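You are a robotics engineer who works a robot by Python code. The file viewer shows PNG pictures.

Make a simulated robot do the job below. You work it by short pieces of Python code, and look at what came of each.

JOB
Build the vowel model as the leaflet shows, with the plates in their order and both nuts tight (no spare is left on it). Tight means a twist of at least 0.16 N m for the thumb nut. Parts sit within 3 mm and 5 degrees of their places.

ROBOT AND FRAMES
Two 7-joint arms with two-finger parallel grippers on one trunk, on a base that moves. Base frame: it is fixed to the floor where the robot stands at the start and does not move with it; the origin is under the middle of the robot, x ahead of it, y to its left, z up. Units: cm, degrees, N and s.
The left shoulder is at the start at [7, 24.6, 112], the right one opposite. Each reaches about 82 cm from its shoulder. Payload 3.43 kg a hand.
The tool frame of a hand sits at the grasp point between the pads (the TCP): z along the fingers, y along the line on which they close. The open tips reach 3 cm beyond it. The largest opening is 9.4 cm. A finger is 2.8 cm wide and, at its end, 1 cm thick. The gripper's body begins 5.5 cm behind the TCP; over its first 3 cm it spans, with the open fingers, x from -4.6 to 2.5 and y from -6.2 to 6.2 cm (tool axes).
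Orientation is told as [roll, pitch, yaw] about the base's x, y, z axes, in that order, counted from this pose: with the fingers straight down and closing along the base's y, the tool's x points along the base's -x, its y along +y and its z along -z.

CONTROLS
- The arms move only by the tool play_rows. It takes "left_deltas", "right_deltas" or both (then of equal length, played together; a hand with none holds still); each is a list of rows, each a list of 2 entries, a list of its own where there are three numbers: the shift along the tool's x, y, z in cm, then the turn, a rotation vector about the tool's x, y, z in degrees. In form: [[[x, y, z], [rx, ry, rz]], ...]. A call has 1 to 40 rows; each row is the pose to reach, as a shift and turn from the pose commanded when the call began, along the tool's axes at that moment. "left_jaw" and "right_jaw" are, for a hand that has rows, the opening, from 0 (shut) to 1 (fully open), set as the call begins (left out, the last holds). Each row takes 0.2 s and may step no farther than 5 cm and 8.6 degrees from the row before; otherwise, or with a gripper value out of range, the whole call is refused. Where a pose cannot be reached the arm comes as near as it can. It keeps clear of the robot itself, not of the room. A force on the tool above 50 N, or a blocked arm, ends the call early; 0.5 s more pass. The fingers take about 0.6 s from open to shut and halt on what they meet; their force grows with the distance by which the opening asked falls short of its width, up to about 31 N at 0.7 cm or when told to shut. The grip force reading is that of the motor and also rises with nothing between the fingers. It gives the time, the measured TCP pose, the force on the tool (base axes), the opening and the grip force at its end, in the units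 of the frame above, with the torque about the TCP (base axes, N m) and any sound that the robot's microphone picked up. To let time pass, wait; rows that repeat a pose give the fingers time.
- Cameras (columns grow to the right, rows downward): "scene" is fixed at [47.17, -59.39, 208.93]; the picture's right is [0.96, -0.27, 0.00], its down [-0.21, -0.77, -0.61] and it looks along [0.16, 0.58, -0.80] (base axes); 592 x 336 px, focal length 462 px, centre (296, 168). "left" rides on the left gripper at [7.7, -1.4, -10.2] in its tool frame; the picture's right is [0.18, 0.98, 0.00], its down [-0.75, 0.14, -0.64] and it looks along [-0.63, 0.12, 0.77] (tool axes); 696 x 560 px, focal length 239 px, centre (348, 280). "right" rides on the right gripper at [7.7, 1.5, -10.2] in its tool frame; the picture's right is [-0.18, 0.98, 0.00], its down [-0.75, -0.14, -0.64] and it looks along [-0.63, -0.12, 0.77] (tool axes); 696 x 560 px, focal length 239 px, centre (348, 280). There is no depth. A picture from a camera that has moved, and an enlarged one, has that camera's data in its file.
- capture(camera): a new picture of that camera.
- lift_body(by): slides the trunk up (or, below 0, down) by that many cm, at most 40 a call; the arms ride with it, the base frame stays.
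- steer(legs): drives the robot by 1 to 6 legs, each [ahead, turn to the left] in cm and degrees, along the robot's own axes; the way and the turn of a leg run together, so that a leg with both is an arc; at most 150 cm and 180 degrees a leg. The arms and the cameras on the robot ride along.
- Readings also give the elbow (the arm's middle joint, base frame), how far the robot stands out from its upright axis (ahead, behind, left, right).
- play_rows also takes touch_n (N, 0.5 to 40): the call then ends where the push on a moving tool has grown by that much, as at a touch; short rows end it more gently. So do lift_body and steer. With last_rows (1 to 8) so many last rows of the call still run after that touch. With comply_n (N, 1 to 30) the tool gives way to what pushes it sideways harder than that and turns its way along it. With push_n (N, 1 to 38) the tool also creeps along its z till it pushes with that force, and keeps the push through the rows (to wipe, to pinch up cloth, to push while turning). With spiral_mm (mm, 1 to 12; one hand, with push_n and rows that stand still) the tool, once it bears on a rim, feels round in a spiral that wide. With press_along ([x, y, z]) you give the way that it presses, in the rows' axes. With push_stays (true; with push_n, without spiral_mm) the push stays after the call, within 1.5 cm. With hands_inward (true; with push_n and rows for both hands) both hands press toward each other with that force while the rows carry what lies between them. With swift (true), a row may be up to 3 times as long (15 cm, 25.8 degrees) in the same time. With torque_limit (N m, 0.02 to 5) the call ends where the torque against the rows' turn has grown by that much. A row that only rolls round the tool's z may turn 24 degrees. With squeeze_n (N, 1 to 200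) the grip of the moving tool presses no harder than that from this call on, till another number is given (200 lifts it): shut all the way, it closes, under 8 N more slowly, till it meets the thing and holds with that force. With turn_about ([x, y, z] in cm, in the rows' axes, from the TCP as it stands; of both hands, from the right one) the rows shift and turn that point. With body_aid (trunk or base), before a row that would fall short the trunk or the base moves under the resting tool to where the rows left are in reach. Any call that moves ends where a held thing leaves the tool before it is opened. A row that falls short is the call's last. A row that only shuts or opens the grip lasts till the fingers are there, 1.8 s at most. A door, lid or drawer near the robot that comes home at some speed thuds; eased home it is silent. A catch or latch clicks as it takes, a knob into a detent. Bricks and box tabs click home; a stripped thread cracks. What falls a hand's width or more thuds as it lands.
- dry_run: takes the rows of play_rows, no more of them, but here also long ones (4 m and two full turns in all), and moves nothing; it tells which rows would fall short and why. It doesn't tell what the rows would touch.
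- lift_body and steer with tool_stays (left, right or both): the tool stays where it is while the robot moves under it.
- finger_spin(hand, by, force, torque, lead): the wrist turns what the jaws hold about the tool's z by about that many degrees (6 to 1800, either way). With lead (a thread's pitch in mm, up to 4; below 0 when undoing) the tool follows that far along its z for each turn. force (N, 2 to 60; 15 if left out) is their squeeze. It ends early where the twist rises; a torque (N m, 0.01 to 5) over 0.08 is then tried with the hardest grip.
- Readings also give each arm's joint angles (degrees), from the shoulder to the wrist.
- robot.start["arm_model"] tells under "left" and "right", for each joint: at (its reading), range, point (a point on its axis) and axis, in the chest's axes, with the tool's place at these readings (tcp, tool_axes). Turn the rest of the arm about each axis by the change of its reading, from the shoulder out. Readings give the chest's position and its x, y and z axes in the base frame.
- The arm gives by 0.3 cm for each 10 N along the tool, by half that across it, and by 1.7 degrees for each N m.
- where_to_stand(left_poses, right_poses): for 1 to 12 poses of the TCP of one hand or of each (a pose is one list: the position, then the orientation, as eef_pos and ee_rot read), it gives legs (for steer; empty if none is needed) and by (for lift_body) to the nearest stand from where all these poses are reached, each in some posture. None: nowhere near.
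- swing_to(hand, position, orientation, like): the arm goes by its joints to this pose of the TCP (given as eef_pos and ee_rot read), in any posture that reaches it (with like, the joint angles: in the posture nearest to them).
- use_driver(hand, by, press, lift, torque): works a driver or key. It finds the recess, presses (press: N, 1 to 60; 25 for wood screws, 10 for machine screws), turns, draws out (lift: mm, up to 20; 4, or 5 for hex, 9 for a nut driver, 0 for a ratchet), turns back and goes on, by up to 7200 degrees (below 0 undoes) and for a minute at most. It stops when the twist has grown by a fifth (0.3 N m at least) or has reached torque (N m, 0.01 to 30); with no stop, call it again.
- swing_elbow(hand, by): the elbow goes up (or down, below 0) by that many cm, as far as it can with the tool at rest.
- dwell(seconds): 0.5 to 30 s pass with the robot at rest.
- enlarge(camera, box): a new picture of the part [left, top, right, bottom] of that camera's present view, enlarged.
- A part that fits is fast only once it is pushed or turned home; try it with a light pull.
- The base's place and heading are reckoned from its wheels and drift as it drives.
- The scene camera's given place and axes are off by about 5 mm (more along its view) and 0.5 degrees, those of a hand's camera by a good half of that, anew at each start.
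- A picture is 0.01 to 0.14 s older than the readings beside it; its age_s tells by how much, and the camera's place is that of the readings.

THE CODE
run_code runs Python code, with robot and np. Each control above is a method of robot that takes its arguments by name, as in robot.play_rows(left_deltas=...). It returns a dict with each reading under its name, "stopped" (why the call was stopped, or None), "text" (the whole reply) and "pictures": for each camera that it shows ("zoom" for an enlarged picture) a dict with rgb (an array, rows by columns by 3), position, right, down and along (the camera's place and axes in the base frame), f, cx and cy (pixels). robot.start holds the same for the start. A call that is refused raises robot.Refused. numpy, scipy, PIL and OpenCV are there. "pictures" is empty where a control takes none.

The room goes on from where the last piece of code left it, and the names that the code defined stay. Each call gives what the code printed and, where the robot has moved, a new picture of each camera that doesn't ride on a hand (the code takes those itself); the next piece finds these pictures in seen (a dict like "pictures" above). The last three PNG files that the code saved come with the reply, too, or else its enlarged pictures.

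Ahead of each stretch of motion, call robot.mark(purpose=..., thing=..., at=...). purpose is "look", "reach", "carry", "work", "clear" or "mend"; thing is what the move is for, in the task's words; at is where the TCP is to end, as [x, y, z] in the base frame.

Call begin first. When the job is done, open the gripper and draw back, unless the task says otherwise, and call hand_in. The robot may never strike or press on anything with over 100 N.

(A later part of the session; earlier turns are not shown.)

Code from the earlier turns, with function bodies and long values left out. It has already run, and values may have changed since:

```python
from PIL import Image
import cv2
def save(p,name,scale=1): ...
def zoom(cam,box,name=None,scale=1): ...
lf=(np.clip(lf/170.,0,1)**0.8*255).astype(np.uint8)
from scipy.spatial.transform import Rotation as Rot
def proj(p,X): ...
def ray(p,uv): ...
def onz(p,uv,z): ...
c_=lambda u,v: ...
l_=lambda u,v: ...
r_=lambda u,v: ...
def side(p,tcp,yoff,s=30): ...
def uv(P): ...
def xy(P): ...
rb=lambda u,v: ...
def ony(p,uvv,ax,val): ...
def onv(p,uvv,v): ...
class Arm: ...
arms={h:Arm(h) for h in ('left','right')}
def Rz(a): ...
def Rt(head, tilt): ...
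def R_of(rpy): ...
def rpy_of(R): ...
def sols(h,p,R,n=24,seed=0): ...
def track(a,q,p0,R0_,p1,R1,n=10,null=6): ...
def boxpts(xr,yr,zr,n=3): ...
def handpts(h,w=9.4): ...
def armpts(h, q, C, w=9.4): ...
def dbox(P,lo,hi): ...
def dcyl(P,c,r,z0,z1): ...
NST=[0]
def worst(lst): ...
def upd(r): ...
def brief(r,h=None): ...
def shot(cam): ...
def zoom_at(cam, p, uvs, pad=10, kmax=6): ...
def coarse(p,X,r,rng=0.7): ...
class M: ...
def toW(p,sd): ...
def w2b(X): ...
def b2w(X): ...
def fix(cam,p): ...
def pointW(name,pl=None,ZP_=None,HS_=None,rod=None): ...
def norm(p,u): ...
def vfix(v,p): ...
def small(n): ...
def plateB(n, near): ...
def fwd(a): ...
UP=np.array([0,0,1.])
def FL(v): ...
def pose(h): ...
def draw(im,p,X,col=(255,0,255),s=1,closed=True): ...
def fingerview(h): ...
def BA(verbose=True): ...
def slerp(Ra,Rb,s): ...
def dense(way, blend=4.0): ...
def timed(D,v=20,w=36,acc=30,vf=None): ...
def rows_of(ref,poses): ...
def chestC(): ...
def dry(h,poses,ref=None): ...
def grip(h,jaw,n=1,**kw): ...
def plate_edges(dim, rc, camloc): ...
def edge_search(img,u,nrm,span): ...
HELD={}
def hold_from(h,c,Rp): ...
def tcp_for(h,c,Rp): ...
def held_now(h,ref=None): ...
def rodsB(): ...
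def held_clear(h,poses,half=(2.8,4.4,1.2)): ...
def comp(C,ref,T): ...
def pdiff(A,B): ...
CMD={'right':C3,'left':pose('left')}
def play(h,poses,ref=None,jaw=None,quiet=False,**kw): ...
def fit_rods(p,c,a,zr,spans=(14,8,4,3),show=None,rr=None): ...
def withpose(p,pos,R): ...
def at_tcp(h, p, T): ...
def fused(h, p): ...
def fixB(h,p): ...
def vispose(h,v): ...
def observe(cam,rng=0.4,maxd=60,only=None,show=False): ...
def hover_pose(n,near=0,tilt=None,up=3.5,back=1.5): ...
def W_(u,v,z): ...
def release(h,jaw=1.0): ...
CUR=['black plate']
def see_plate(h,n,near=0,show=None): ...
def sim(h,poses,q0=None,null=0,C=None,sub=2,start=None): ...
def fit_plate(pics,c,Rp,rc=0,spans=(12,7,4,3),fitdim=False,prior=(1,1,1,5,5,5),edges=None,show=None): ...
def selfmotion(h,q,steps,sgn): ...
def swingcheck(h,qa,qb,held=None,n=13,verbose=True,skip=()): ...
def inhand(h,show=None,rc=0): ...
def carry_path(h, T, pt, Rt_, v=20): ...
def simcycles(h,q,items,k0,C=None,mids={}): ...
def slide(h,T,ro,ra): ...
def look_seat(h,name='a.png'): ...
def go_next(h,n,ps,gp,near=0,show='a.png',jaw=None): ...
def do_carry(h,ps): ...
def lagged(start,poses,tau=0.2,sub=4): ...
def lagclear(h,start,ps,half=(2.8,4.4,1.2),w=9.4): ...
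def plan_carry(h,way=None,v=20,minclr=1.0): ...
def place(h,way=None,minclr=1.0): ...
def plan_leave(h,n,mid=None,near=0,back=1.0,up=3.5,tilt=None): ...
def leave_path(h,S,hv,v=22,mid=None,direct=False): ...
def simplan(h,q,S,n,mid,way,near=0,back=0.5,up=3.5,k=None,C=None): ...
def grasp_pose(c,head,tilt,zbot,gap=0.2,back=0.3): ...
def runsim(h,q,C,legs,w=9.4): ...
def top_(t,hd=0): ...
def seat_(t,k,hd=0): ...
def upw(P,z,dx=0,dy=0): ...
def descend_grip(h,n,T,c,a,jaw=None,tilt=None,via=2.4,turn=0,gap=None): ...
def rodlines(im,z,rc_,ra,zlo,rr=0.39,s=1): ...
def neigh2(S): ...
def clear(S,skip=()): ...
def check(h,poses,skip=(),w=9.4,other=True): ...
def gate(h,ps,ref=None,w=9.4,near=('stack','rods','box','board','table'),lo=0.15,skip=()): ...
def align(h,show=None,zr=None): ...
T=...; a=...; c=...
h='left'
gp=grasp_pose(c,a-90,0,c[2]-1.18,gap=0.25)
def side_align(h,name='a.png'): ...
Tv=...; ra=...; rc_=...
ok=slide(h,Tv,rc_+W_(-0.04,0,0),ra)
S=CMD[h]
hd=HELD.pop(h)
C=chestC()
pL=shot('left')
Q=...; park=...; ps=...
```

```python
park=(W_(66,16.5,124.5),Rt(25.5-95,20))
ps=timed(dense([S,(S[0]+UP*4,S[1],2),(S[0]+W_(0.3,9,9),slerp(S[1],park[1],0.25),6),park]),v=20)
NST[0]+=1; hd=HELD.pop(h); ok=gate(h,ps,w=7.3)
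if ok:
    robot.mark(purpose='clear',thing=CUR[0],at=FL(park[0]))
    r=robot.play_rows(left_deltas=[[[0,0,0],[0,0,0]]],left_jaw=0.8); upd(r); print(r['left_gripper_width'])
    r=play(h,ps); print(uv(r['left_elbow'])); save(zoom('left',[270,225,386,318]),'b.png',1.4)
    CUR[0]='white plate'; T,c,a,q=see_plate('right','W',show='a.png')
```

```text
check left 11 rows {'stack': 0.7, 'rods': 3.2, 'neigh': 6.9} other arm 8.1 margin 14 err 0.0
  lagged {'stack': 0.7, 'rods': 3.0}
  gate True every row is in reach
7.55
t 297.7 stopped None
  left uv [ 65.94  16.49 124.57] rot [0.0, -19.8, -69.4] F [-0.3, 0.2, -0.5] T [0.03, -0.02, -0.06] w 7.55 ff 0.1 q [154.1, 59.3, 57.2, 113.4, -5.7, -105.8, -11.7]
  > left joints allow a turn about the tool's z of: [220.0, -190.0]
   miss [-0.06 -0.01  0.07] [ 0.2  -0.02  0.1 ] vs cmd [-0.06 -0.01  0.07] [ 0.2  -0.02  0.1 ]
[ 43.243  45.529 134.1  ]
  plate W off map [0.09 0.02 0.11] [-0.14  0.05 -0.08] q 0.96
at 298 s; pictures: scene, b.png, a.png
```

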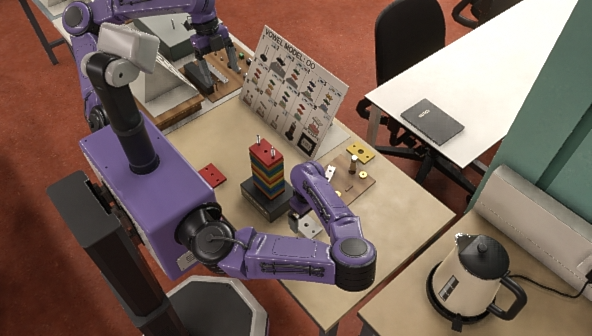

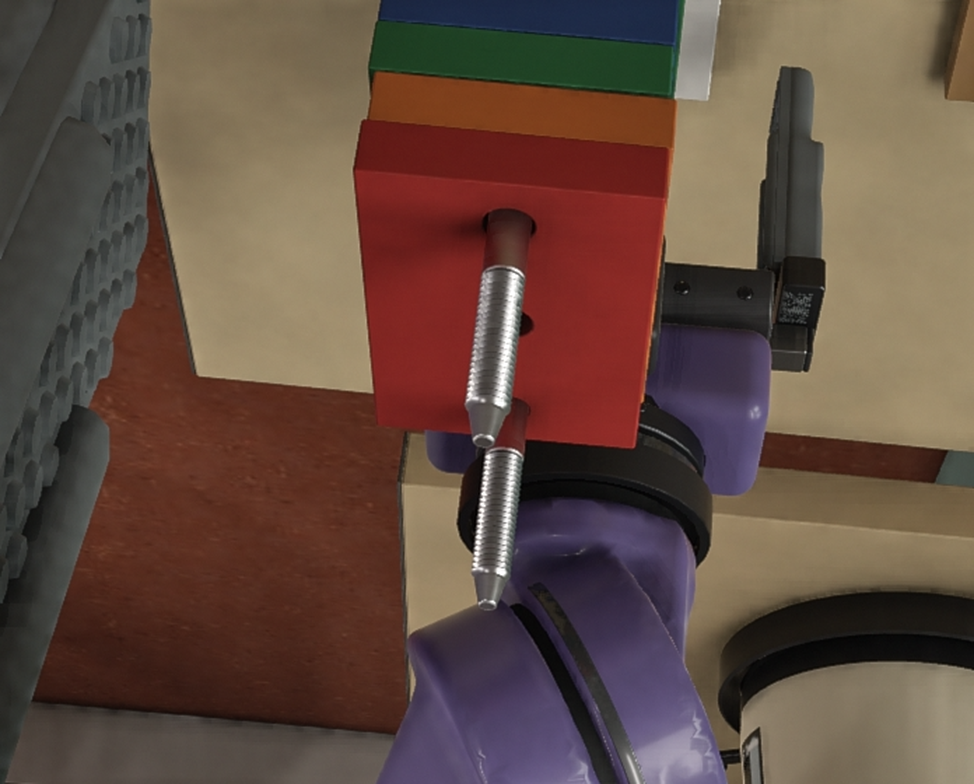

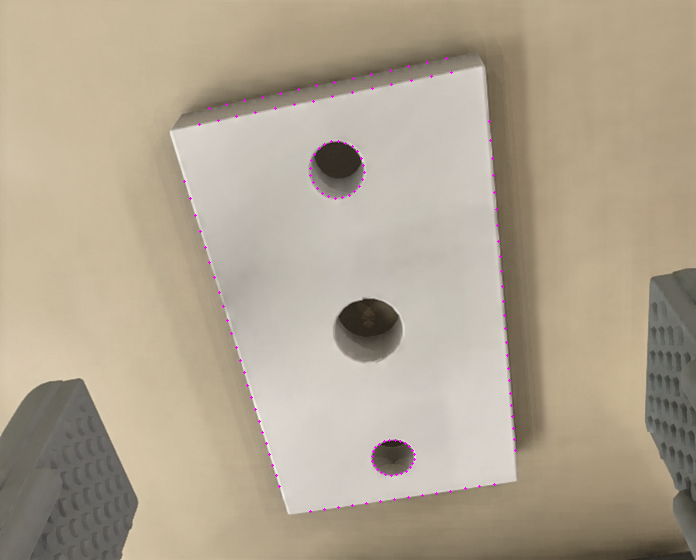

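```python
pL,vLp=observe('left'); zl=zoom('left',[270,225,386,318])
vLp['obs']+=[('tipa',norm(zl,np.array([484,441])/1.4),500),('tipb',norm(zl,np.array([487,605])/1.4),500)]; BA()
zq=vfix(vLp,zl); print([ (proj(zq,pointW('tip'+s))*1.4).round(1) for s in 'ab'])
h='right'; gp=grasp_pose(c,a+90,0,c[2]-1.18,gap=0.25)
ok=gate(h,timed(dense([T,gp]),v=5),T,w=9.4,skip=('table',)) and descend_grip(h,'W',T,c,a,tilt=0,turn=90,gap=0.25,jaw=0.78)
if ok: ok,ps=plan_carry(h,way=[(65.5,-20,102,0.5),(64.3,-16.5,121.5,1.0)]); print(ok)
if ok and do_carry(h,ps): Tv,rc_,ra=side_align(h); save(zoom('left',[260,235,396,344]),'b.png',1.4)
```

```text
left saw R2b
ZP 86.188+-0.041 HS 6.400 stand [ 0.285 -0.085 -0.157] rod [63.823 -5.564] 0.87 [113.882  91.317]
rms [0.03, 0.04, 0.03, 0.03, 0.04, 0.06] last e [-0.003 -0.02  -0.001  0.026 -0.012  0.019]
[array([484.8, 437.5]), array([486.7, 602.2])]
  check right 5 rows {'board': 3.7, 'box': 5.3, 'stack': 6.4, 'rods': 7.2} other arm 32.7 margin 17 err 0.0
  lagged {'board': 3.7, 'box': 5.4, 'stack': 6.4, 'rods': 7.3}
  gate True every row is in reach
t 299.7 stopped None
  right uv [ 65.86 -20.84  88.27] rot [0.0, 0.1, 117.0] F [0.1, 0.4, -0.5] T [0.03, 0.01, 0.03] w 7.28 ff 0.2 q [99.0, 53.3, 57.9, 124.7, -77.9, -78.8, 2.8]
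  > right joints allow a turn about the tool's z of: [170.0, -170.0]
   miss [-0.09  0.09 -0.09] [-0.1  -0.    0.25] vs cmd [-0.03 -0.11  0.01] [-0.21 -0.09  0.47]
  grip 5.54 31.2 [-0.2, -0.7, 0.9]
  in hand [ 0.02 -0.02  2.11] moved [ 0.02 -0.02 -0.04] [0.11 0.33 0.07] q 0.92
  check right 14 rows {'board': 3.7, 'rods': 4.8, 'stack': 5.4, 'box': 5.6} other arm 15.6 margin 14 err 0.0
  lagged {'rods': 1.3, 'box': 3.0, 'stack': 3.6, 'board': 3.7} sim end [ 135.   27.   77.  111.  -18. -103.   19.] j4max 130.0 j6max -79.0 margin 14 err 0.0
  dry every row is in reach
True
t 303.9 stopped None
  right uv [ 63.76  -5.75 118.51] rot [-0.3, -0.1, 116.3] F [1.1, -0.7, -1.0] T [0.02, -0.03, 0.0] w 5.54 ff 31.2 q [134.8, 27.3, 77.0, 110.8, -18.1, -103.1, 18.7]
  > right joints allow a turn about the tool's z of: [190.0, -240.0]
   miss [-0.03 -0.21  0.02] [0.21 0.03 0.  ] vs cmd [-0.03 -0.21  0.02] [0.21 0.03 0.  ]
right saw Y3a Y3b
  in hand [ 0.02 -0.03  2.13] moved [ 0.01  0.   -0.02] [ 0.14 -0.06 -0.01] q 0.86
  plate-rods [-0.03 -0.19  2.5 ] [ 0.29 -0.01 -0.04] vs cmd (array([-0.03, -0.19,  0.02]), array([ 0.16,  0.05, -0.02]))
at 304 s; pictures: scene, a.png, b.png
```

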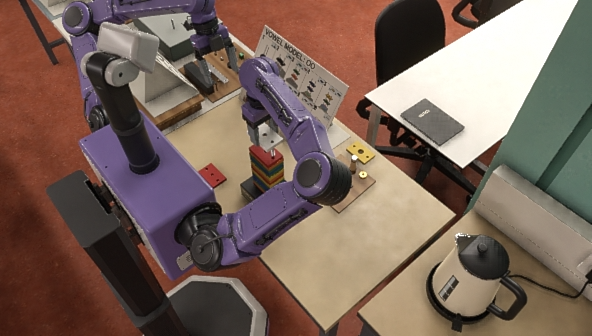

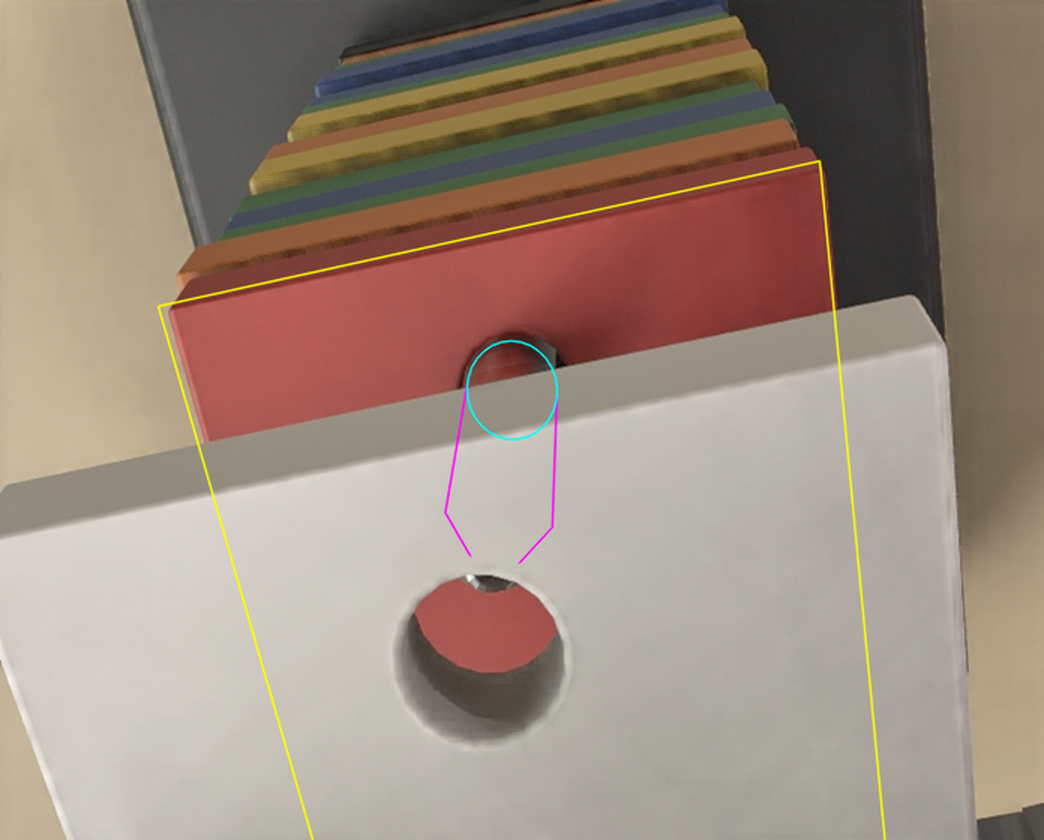

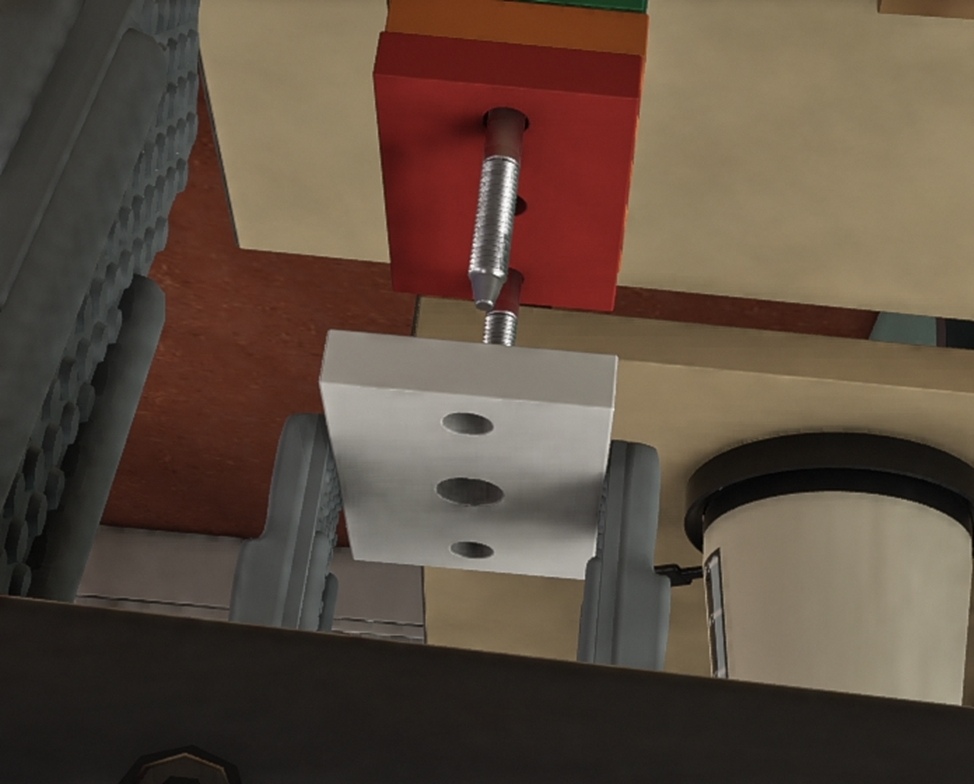

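```python
ok=slide(h,Tv,rc_,ra); print(ok)
save(zoom('left',[260,215,396,324]),'a.png',1.4); save(zoom('right',[235,130,455,307]),'b.png',1.3)
for n in ('nut1','nut2','mic','brN','brC','brF','brc1','brc2','brc3','brc4','board'): print(n,uv(w2b(small(n)[0])).round(2))
```

```text
slide t 307.4 touch seat miss -0.02 F [-1.2, -0.6, 1.5] q [129.2, 26.9, 74.3, 115.5, -28.6, -95.0, 18.4] w 5.54
True
nut1 [ 80.16 -19.33  87.39]
nut2 [ 92.26 -19.36  87.41]
mic [ 91.25 -15.54  93.54]
brN [ 79.12 -14.22  87.  ]
brC [ 81.98 -12.83  87.4 ]
brF [ 84.81 -11.42  87.8 ]
brc1 [ 77.08 -13.95  86.73]
brc2 [ 78.1  -16.05  86.72]
brc3 [ 86.93 -11.67  87.99]
brc4 [85.92 -9.6  87.99]
board [ 76.75 -24.24  85.87]
at 307 s; pictures: scene, a.png, b.png
```

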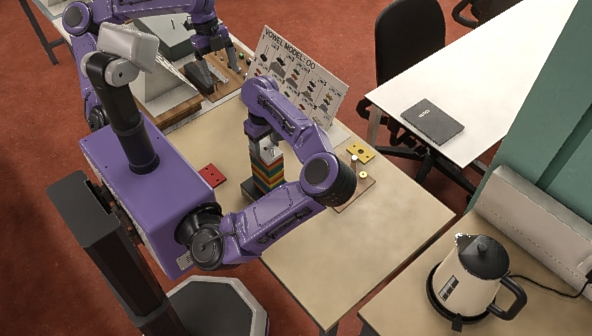

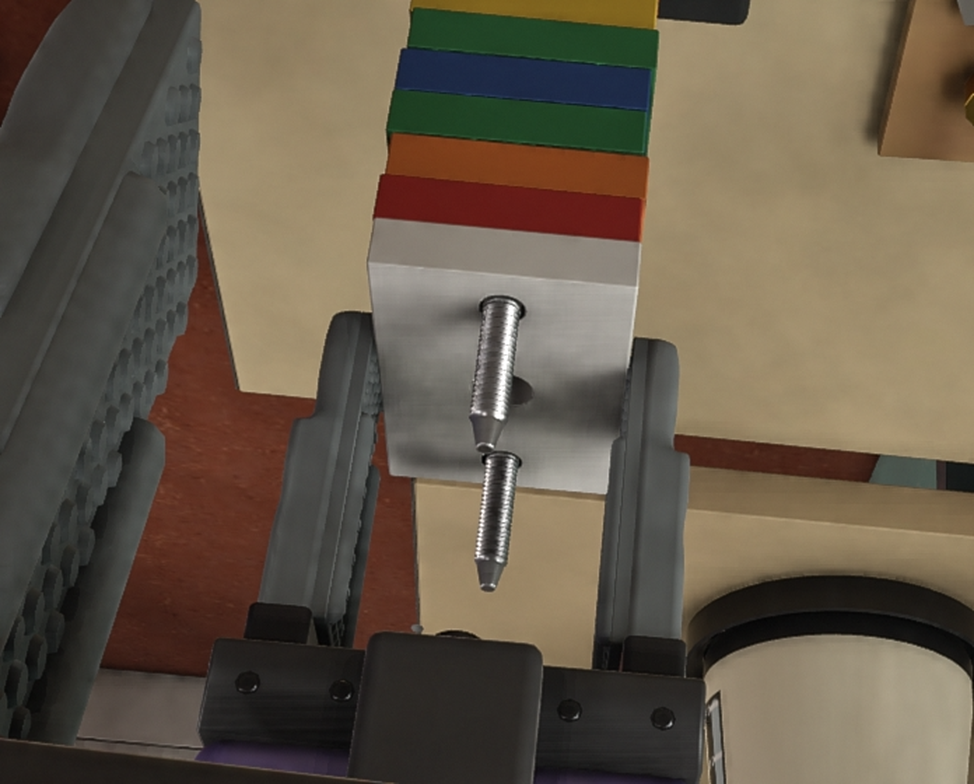

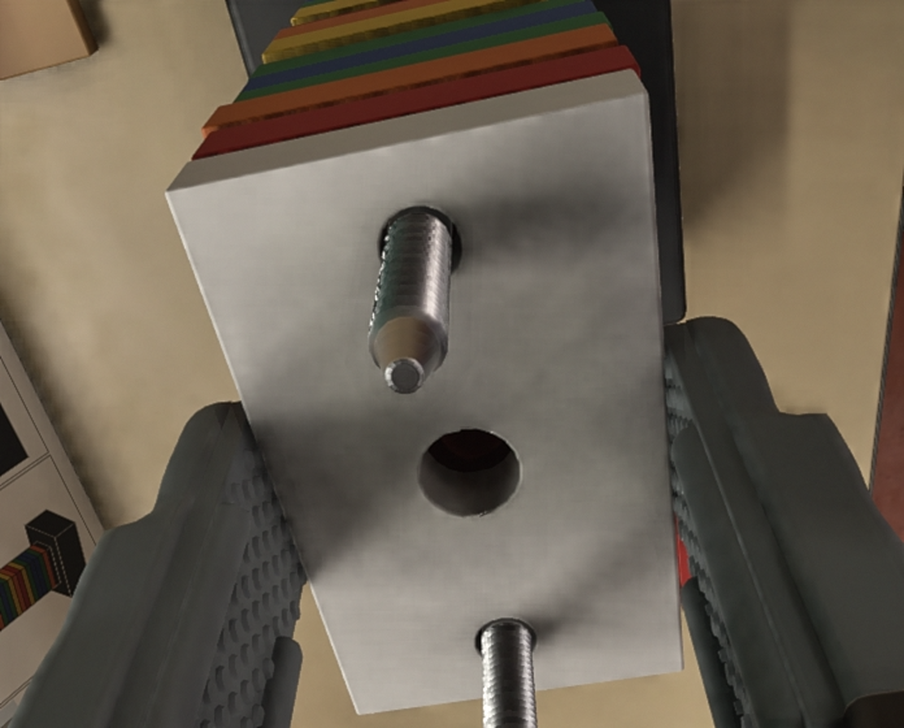

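```python
h='right'; p,vW=observe(h); z=zoom(h,[235,130,455,307]); vW['obs']+=[('tipb',norm(z,np.array([404,376])/1.3),500)]; BA()
S=CMD[h]; n1=w2b(small('nut1')[0]); ZB=85.82; RN=Rt(25.5+90,0); gN=(np.r_[n1[:2],ZB+3+0.3],RN); hvN=(gN[0]+UP*4.5,RN)
ps=timed(dense([S,(S[0]+UP*7,S[1],2.5),(W_(75,-16,119),RN,6),(hvN[0]+UP*6,RN,4),hvN]),v=22)
NST[0]+=1; hd=HELD.pop(h); ok=gate(h,ps,w=7.3,near=('stack','rods','board'),lo=0.6); print([worst([clear(np.c_[uv(p+handpts(h,7.3)@R.T),np.zeros(len(handpts(h)))],skip=('table',))]) for p,R in lagged(S,ps)[4:44:4]])
if ok:
    release(h,0.78); CUR[0]='thumb nut'; robot.mark(purpose='reach',thing=CUR[0],at=FL(gN[0])); r=play(h,ps)
    pR=shot(h); save(pR,'a.png',1.5); Tn=fused(h,pR); zn=at_tcp(h,zoom_at(h,pR,proj(at_tcp(h,pR,Tn),n1+boxpts((-1.5,1.5),(-1.5,1.5),(-1.6,0),2)),pad=10),Tn); save(zn,'b.png',1.5)
```

```text
right saw Y3a Y3b
ZP 86.181+-0.040 HS 6.400 stand [ 0.267 -0.118 -0.146] rod [63.851 -5.525] 0.9 [113.874  91.296]
rms [0.03, 0.03, 0.05, 0.06, 0.03, 0.04] last e [ 0.039 -0.047 -0.018  0.007 -0.017 -0.009]
  check right 15 rows {'stack': 0.8, 'rods': 2.5, 'board': 3.1, 'mic': 5.0, 'table': 5.7, 'box': 7.3} other arm 15.2 margin 29 err 0.01
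  lagged {'stack': 0.8, 'rods': 2.0, 'board': 3.2, 'mic': 5.0, 'box': 7.3}
  gate True every row is in reach
[{'stack': 0.8, 'rods': 3.5}, {'stack': 1.0, 'rods': 3.5}, {'stack': 2.7, 'rods': 3.6}, {'rods': 2.4, 'stack': 4.6}, {'rods': 2.0, 'stack': 5.4}, {'rods': 2.6, 'stack': 5.4}, {'stack': 5.3, 'rods': 5.3}, {'stack': 6.0, 'rods': 7.6}, {'stack': 7.1, 'rods': 9.5}, {'stack': 8.5}]
released 7.35 [-0.1, -0.1, 0.7] None
t 311.5 stopped None
  right uv [ 80.21 -19.57  93.66] rot [0.0, 0.4, 115.4] F [0.3, 0.3, 0.5] T [0.0, 0.0, 0.02] w 7.35 ff 0.0 q [99.3, 38.6, 66.7, 94.1, -59.0, -86.0, -11.8]
  > right joints allow a turn about the tool's z of: [250.0, -170.0]
   miss [ 0.04 -0.26  0.04] [-0.4  0.  -0.1] vs cmd [ 0.04 -0.26  0.04] [-0.4  0.  -0.1]
at 312 s; pictures: scene, a.png, b.png
```

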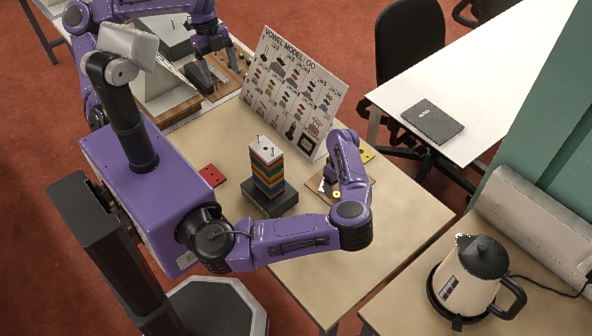

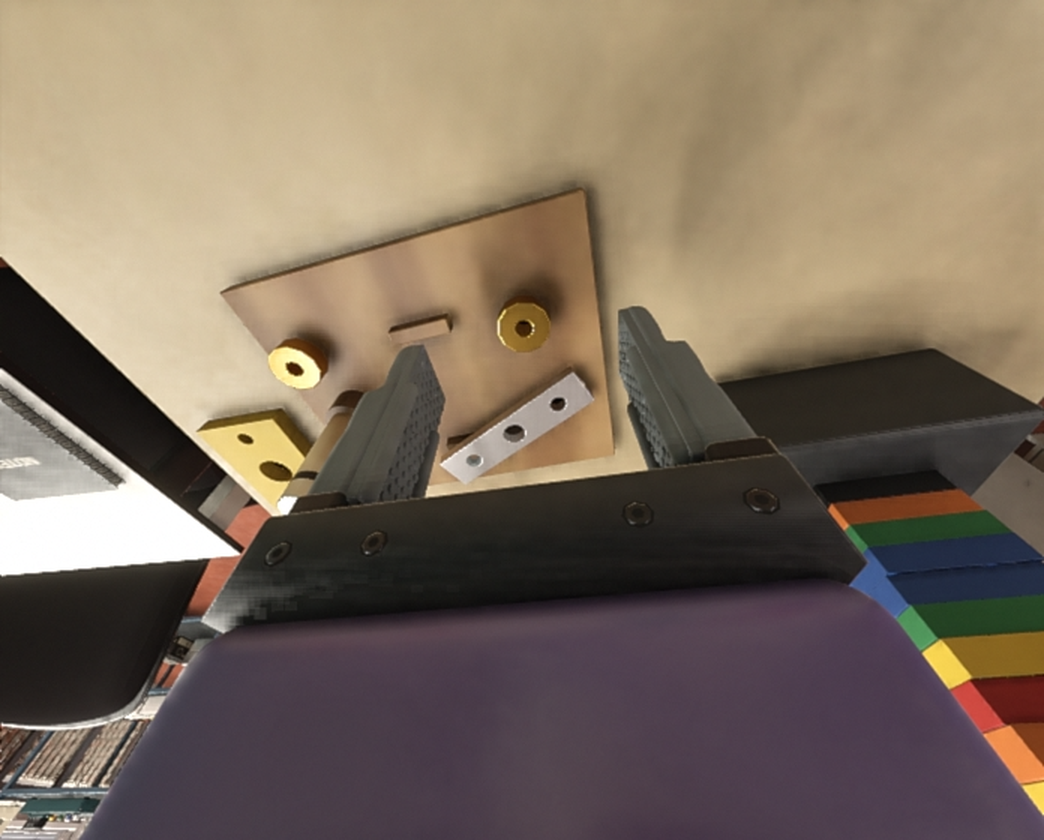

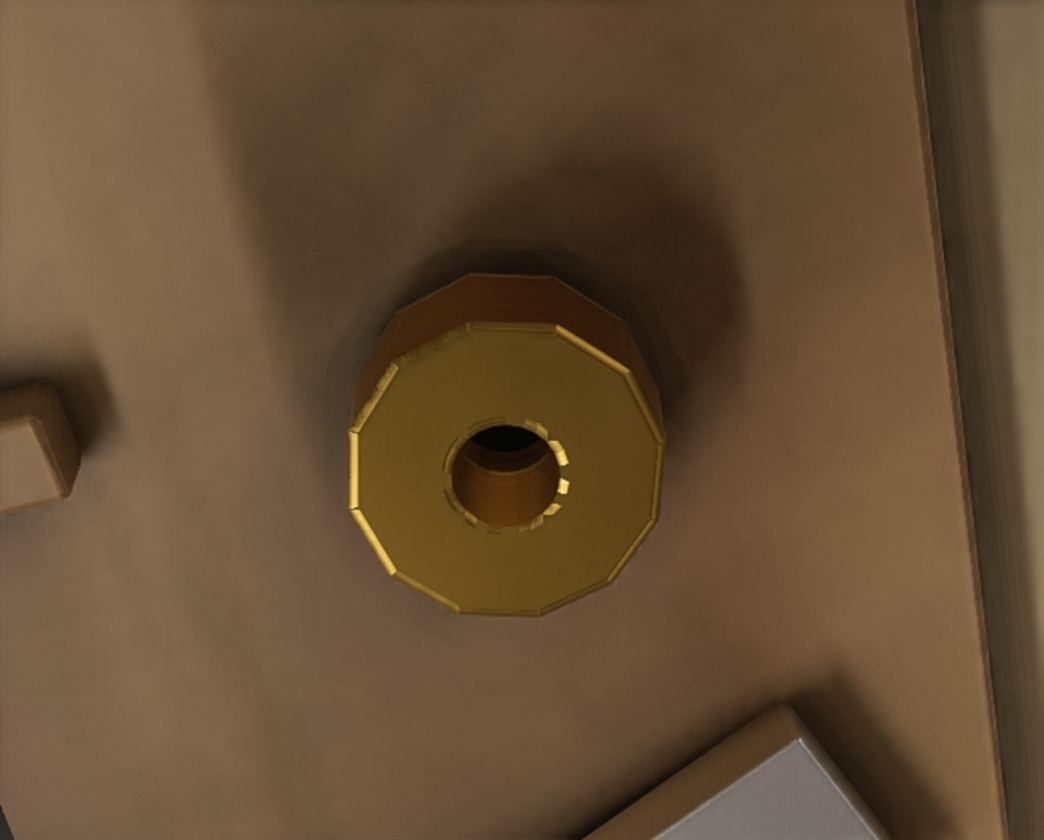

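```python
tc=np.array([(468,322),(558,324),(630,371),(665,442),(659,521),(612,583),(541,616),(458,613),(391,575),(351,509),(349,431),(393,362)])/1.5
ZN=n1[2]; P=onz(zn,tc,ZN); cN_=P.mean(0); d=P-cN_; ang=np.degrees(np.arctan2(d[:,1],d[:,0]))-25.5
print(uv(cN_),uv(n1),np.linalg.norm(d,axis=1).round(2),(ang%30).round(1))
for i,u in ((0,(470,273)),(1,(553,277))):
    dd=ray(zn,np.array(u)/1.5); o=zn['position']; t=((P[i]-o)[:2]@dd[:2])/(dd[:2]@dd[:2]); print('head bottom z',(o+dd*t)[2])
print('hole',[np.linalg.norm(onz(zn,np.array(u)/1.5,ZN)-cN_).round(3) for u in ((452,475),(560,478),(505,424),(505,528))])
pw=at_tcp(h,pR,Tn); print('board z check',[uv(onz(pw,np.array(u)/1.5,z)).round(2) for u in ((582,191),) for z in (85.8,85.9)])
print('nut2',uv(onz(pw,np.array([294,369])/1.5,ZN)))
Image.fromarray(cv2.resize(lf[975:1390,10:700],None,fx=2,fy=2,interpolation=cv2.INTER_CUBIC)).save('a.png')
```

```text
[ 80.234 -19.273  87.386] [ 80.172 -19.311  87.386] [1.29 1.3  1.29 1.29 1.3  1.29 1.29 1.29 1.29 1.28 1.3  1.29] [2.4 1.7 1.5 2.1 1.6 1.9 2.4 1.2 1.9 2.  2.1 2.1]
head bottom z 86.37569815134086
head bottom z 86.41712437567229
hole [np.float64(0.433), np.float64(0.43), np.float64(0.439), np.float64(0.453)]
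board z check [array([ 76.85, -24.13,  85.8 ]), array([ 76.87, -24.15,  85.9 ])]
nut2 [ 92.375 -19.318  87.386]
at 312 s; pictures: a.png
```

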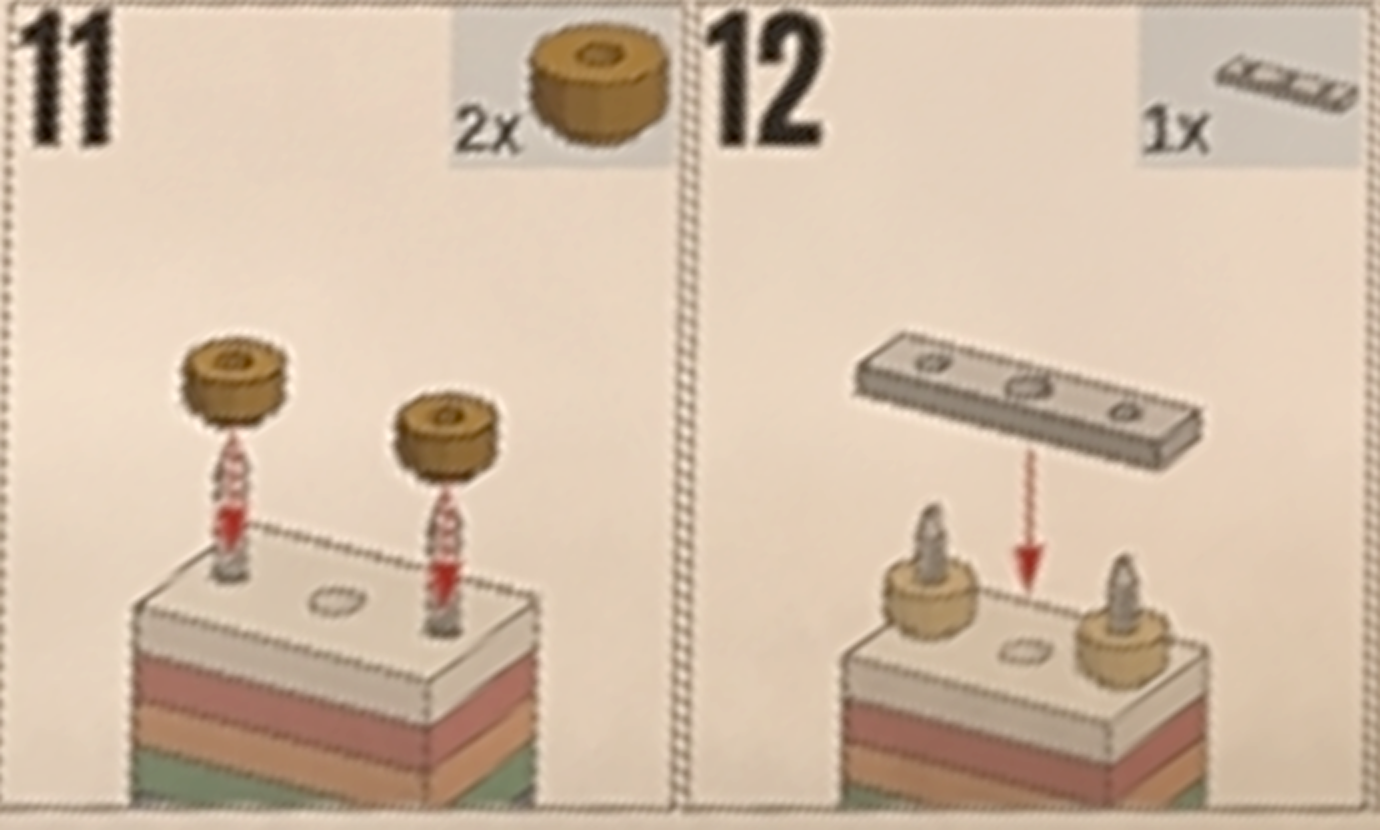

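```python
def nut_grip(T,cN_,head,jaw=0.39):
    h='right'; Rg=Rt(25.5+head,0); pg=np.r_[cN_[:2],cN_[2]-1.2+2.95]
    ps=timed(dense([T,(pg+UP*2.2,Rg),(pg,Rg)],0.6),v=5,w=25)
    robot.mark(purpose='reach',thing=CUR[0],at=FL(pg))
    r=play(h,ps,T,jaw=jaw,touch_n=4)
    if r['stopped']: return False
    r=robot.play_rows(right_deltas=[[[0,0,0],[0,0,0]]],right_jaw=0.0); upd(r); print('  grip',r['right_gripper_width'],r['right_finger_force'],r['right_force'])
    HELD[h]=((cN_-pg)@Rg,Rg.T@Rz(25.5+head)); return True
def nut_edges(dim,rc,camloc):
    E=[]; V=np.array([[1.295*np.cos(t),1.295*np.sin(t),0] for t in np.radians(15+30*np.arange(13))])
    for i in range(12):
        a,b=V[i],V[i+1]; m=(a+b)/2; t=np.linspace(0.2,0.8,5)[:,None]; tg=np.tile((b-a)/np.linalg.norm(b-a),(5,1))
        if abs(m[0])>0.5: E.append((a+(b-a)*t,tg))
        if (camloc-m)[:2]@m[:2]/1.25>3: E.append((a+(b-a)*t-[0,0,1.0],tg))
    th=np.linspace(0,2*np.pi,24,endpoint=False); E.append((np.c_[0.435*np.cos(th),0.435*np.sin(th),0*th],np.c_[-np.sin(th),np.cos(th),0*th]))
    return np.vstack([e[0] for e in E]),np.vstack([e[1] for e in E])
def nut_inhand(show='a.png'):
    h='right'; p=shot(h); T=fused(h,p); cp,Rp=held_now(h,T)
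    z=at_tcp(h,zoom_at(h,p,proj(at_tcp(h,p,T),cp+boxpts((-1.5,1.5),(-1.5,1.5),(-1.6,0),2)),pad=8),T)
    c2,R2,_,q=fit_plate([z],cp,Rp,prior=(1,1,0.1,0.5,0.5,3),edges=nut_edges,show=show,spans=(16,9,5,4)); HELD[h]=((c2-T[0])@T[1],T[1].T@R2)
    print('  nut in hand',HELD[h][0].round(2),Rot.from_matrix(Rp.T@R2).as_rotvec(degrees=True).round(2),'q',round(q,2)); return T,p
ok=nut_grip(Tn,cN_,107)
if ok: T,p=nut_inhand()
```

```text
t 313.9 stopped None
  right uv [ 80.26 -19.15  89.2 ] rot [0.0, -0.1, 132.3] F [-0.6, 0.2, 0.8] T [-0.02, 0.03, -0.02] w 3.67 ff 0.1 q [94.1, 37.2, 66.9, 91.6, -63.6, -82.0, -30.1]
  > right joints allow a turn about the tool's z of: [270.0, -150.0]
   miss [0.03 0.12 0.06] [ 0.1   0.03 -0.2 ] vs cmd [ 0.04 -0.15  0.04] [-0.31  0.04 -0.28]
  grip 2.52 30.6 [-0.3, 0.6, 0.2]
  nut in hand [0.15 0.01 1.72] [-0.27  0.18 -0.14] q 0.77
at 315 s; pictures: scene, a.png
```

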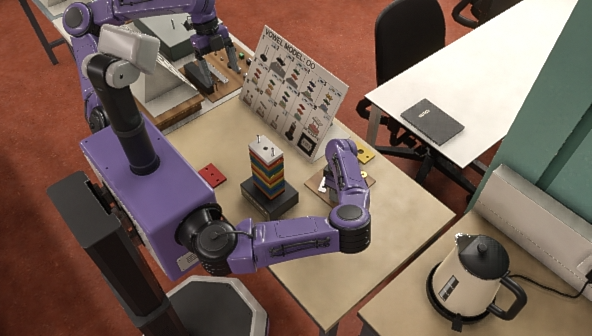

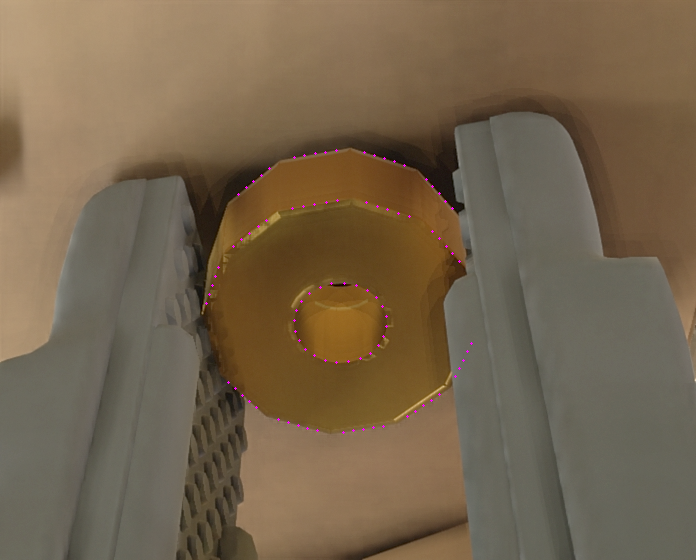

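```python
def rod_tip(g):
    rc_,ra=rodsB(); return rc_+g*3.2*fwd(ra+90)
def nut_carry(g,head,mid):
    h='right'; T=fused(h,shot(h)); CMD[h]=T; Rg=Rt(25.5+head,0); o=HELD[h][0]; pt=rod_tip(g)+UP*(1.6+0.7)-Rg@o
    ps=timed(dense([T,(T[0]+UP*8,T[1],5)]+[(W_(*m[:3]),slerp(T[1],Rg,m[3]),6) for m in mid]+[(pt,Rg)]),v=20)
    w1,dm=check(h,ps[2:],w=2.5); w2=lagclear(h,T,ps,half=(1.3,1.3,1.6),w=2.5); print('  lagged',w2); r=robot.dry_run(right_deltas=rows_of(T,ps))
    ok='every row is in reach' in r['text'] and dm>3 and w2.get('rods',9)>0.55 and w2.get('stack',9)>2 and all(v>2 for k,v in w1.items() if k in('leaflet','neigh','kettle','stack'))
    print('  ok',ok)
    if ok:
        robot.mark(purpose='carry',thing=CUR[0],at=FL(pt-UP*1.5)); r=play(h,ps)
    return ok
ok=nut_carry(-1,100,[(73,-14.5,121.5,1.0)])
if ok:
    T,p=nut_inhand('c.png'); zt_=at_tcp(h,zoom(h,[215,130,485,347]),T); im=(np.clip(zt_['rgb']/240.,0,1)**0.9*255).astype(np.uint8); rc_,ra=rodsB(); rodlines(im,zt_,rc_,ra,M.rod[4]+19.2)
    Image.fromarray(im).resize((1044,840),Image.LANCZOS).save('a.png'); zl=zoom('left',[270,245,386,338.3]); save(zl,'b.png',1.5)
    print('nut-tip',uv(held_now(h,T)[0]-rod_tip(-1)))
```

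```text
check right 13 rows {'rods': 1.3, 'board': 3.3, 'stack': 4.4, 'table': 5.9, 'mic': 7.4, 'box': 9.4} other arm 18.3 margin 30 err 0.0
  lagged {'board': -1.3, 'rods': 0.7, 'stack': 4.1, 'mic': 5.1, 'box': 8.0}
  ok True
t 318.0 stopped None
  right uv [ 63.87  -8.53 118.04] rot [0.2, -0.1, 125.1] F [0.1, 0.0, -1.2] T [0.02, -0.02, -0.02] w 2.52 ff 31.3 q [136.6, 32.2, 74.3, 114.0, -17.8, -103.2, 7.1]
  > right joints allow a turn about the tool's z of: [200.0, -230.0]
   miss [-0.01  0.05  0.14] [ 0.06  0.21 -0.4 ] vs cmd [-0.01  0.05  0.14] [ 0.06  0.21 -0.4 ]
  nut in hand [ 0.13 -0.    1.75] [ 0.22 -0.07  0.12] q 0.8
nut-tip [-0.009  0.024  2.372]
at 318 s; pictures: scene, c.png, a.png, b.png
```

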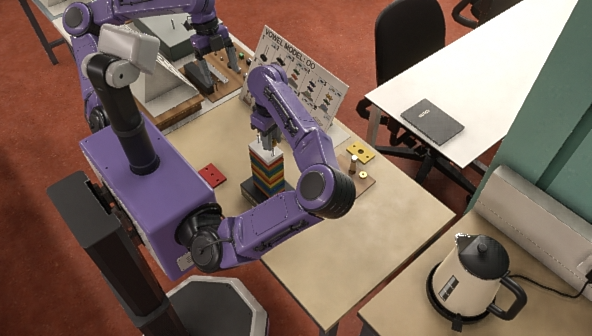

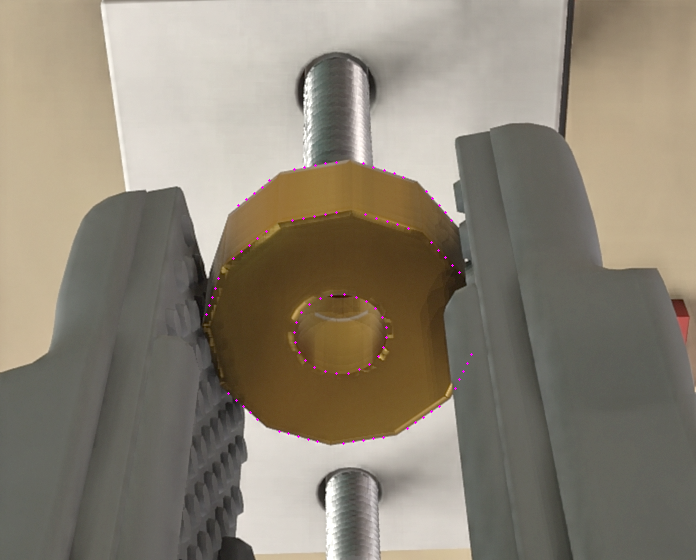

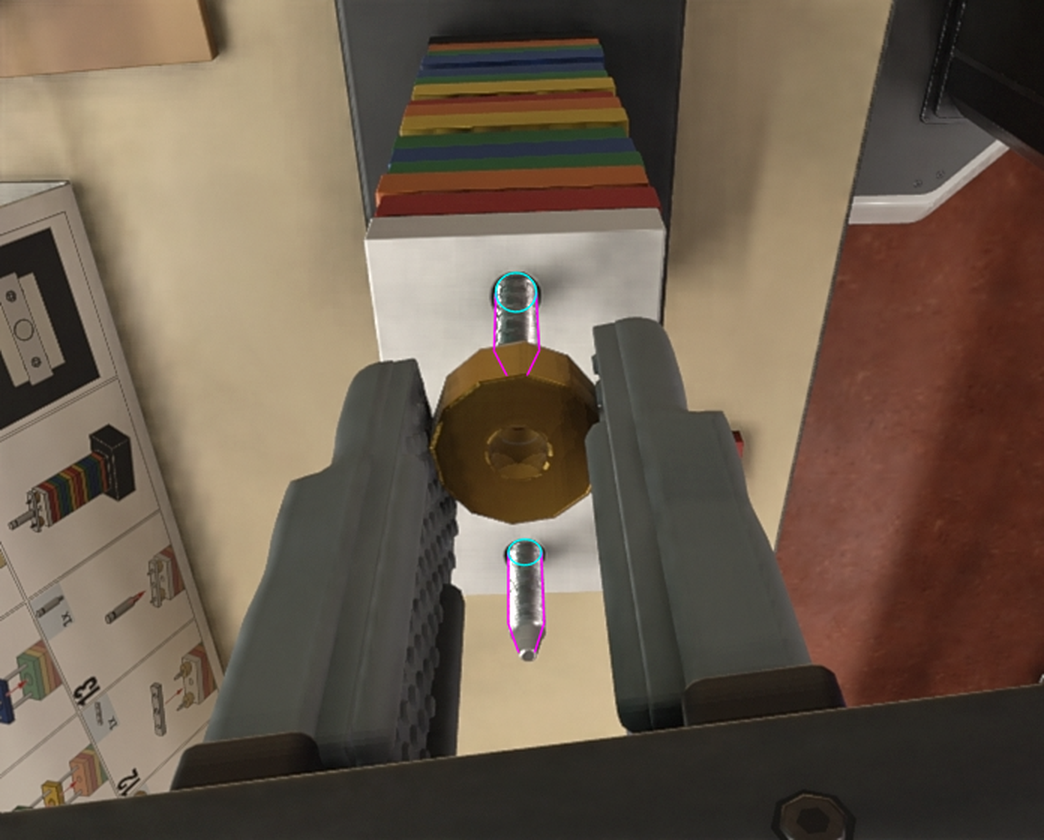

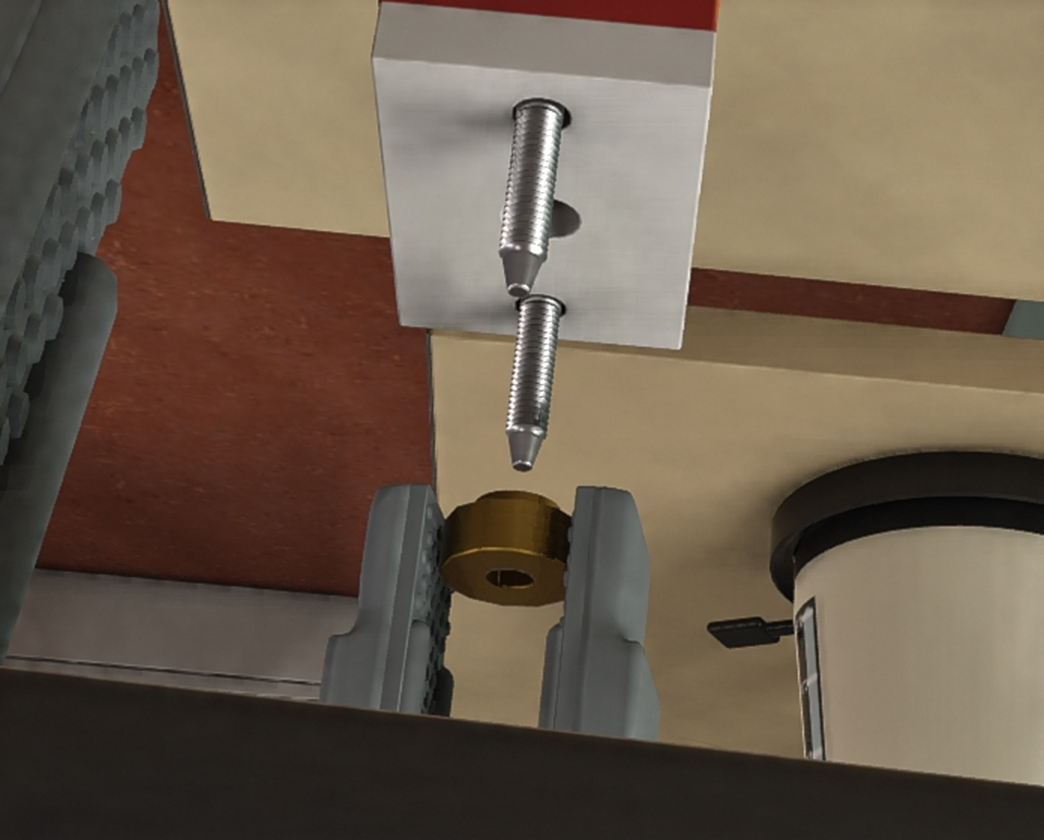

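```python
ZW=M.rod[4]+19.2
Rg=Rt(25.5+100,0); o=HELD[h][0]; pt=np.r_[rod_tip(-1)[:2],ZW+1.6]-Rg@o
ps=timed(dense([T,(np.r_[pt[:2],T[0][2]-0.4],Rg),(pt,Rg)],0.2),v=1.6,acc=6)
r=play(h,ps,T,touch_n=2.5); Tq=fused(h,shot(h)); print('nut bottom above plate',held_now(h,Tq)[0][2]-1.6-ZW)
save(zoom('left',[270,245,386,338.3]),'b.png',1.5); T,p=nut_inhand('a.png')
```

```text
t 321.5 stopped stopped in row 15 (right hand): the force on the tool changed by as much as was asked; the commanded pose now lies on the row's line, as far along as the tool got
  right uv [ 63.89  -8.51 114.28] rot [0.2, -0.1, 125.1] F [0.6, 0.5, 0.6] T [0.01, -0.02, -0.04] w 2.52 ff 30.7 q [133.0, 32.8, 73.0, 117.4, -24.3, -98.4, 7.0]
  > right joints allow a turn about the tool's z of: [200.0, -230.0]
  > stopped in row 15 (right hand): the force on the tool changed by as much as was asked; the commanded pose now lies on the row's line, as far along as the tool got
   miss [0.01 0.08 0.43] [ 0.06  0.21 -0.4 ] vs cmd [0. 0. 0.] [-0. -0. -0.]
nut bottom above plate 0.3324807941634873
  nut in hand [0.14 0.   1.75] [0.02 0.21 0.19] q 0.72
at 322 s; pictures: scene, b.png, a.png
```

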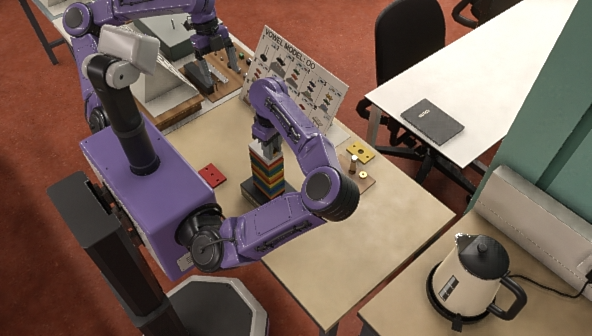

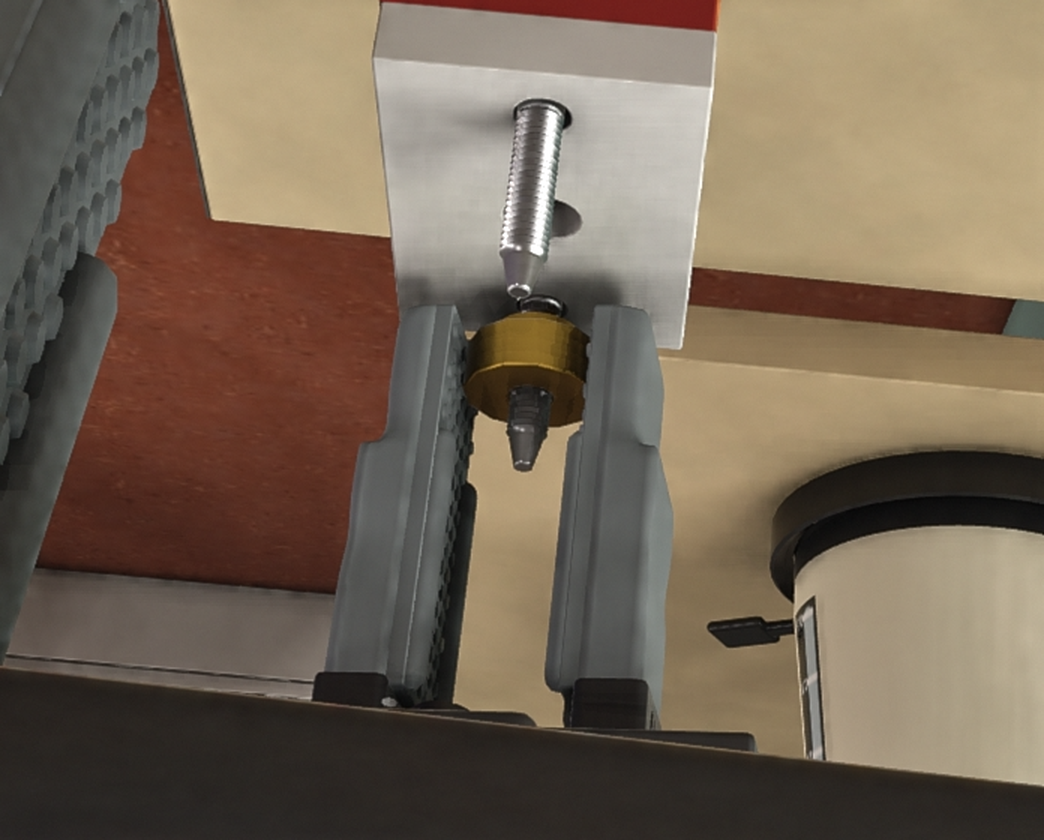

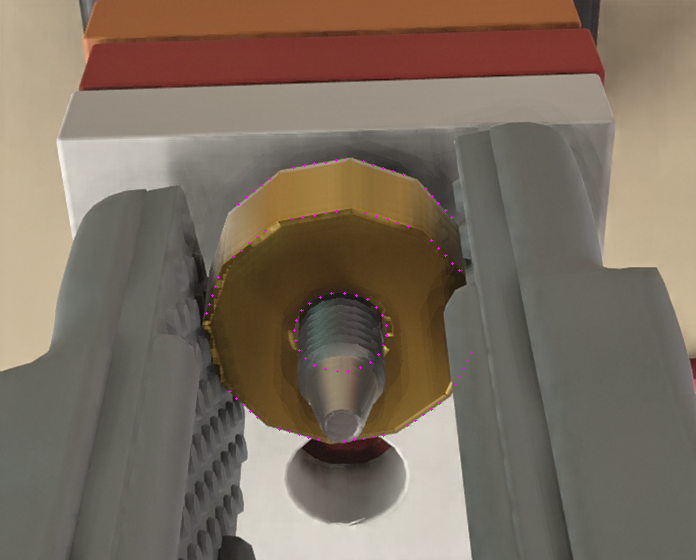

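```python
robot.mark(purpose='work',thing='thumb nut',at=FL(T[0]+T[1][:,0]*0.14-UP*0.35))
o=HELD.pop(h)[0]
r=robot.play_rows(right_deltas=[[[0,0,0],[0,0,0]],[[float(o[0]),0,0],[0,0,0]]],right_jaw=0.35); brief(r,h)
def rod_in_tool(name='a.png'):
    p=shot(h); T=fused(h,p); P=T[0]+T[1]@[0,0,1.2]; z=at_tcp(h,zoom_at(h,p,proj(at_tcp(h,p,T),P+boxpts((-1.5,1.5),(-1.5,1.5),(-1.6,0.5),2)),pad=8),T)
    im=(np.clip(z['rgb']/220.,0,1)**0.8*255).astype(np.uint8); zt=(T[0][2]-M.rod[3]); th=np.linspace(0,2*np.pi,30)
    draw(im,z,T[0]+np.c_[0.17*np.cos(th),0.17*np.sin(th),zt+0*th]@T[1].T,(0,255,255)); Image.fromarray(im).resize((1044,840),Image.LANCZOS).save(name); return T,z
T,z=rod_in_tool(); save(zoom('left',[270,245,386,338.3]),'b.png',1.5)
```

```text
t 322.6 stopped None
  right uv [ 64.1   -8.81 114.17] rot [-0.1, 0.3, 125.7] F [0.4, -0.4, 0.5] T [-0.01, 0.02, 0.01] w 3.29 ff 0.0 q [133.2, 32.8, 73.0, 117.6, -24.6, -98.6, 6.7]
  > right joints allow a turn about the tool's z of: [200.0, -230.0]
at 323 s; pictures: scene, a.png, b.png
```

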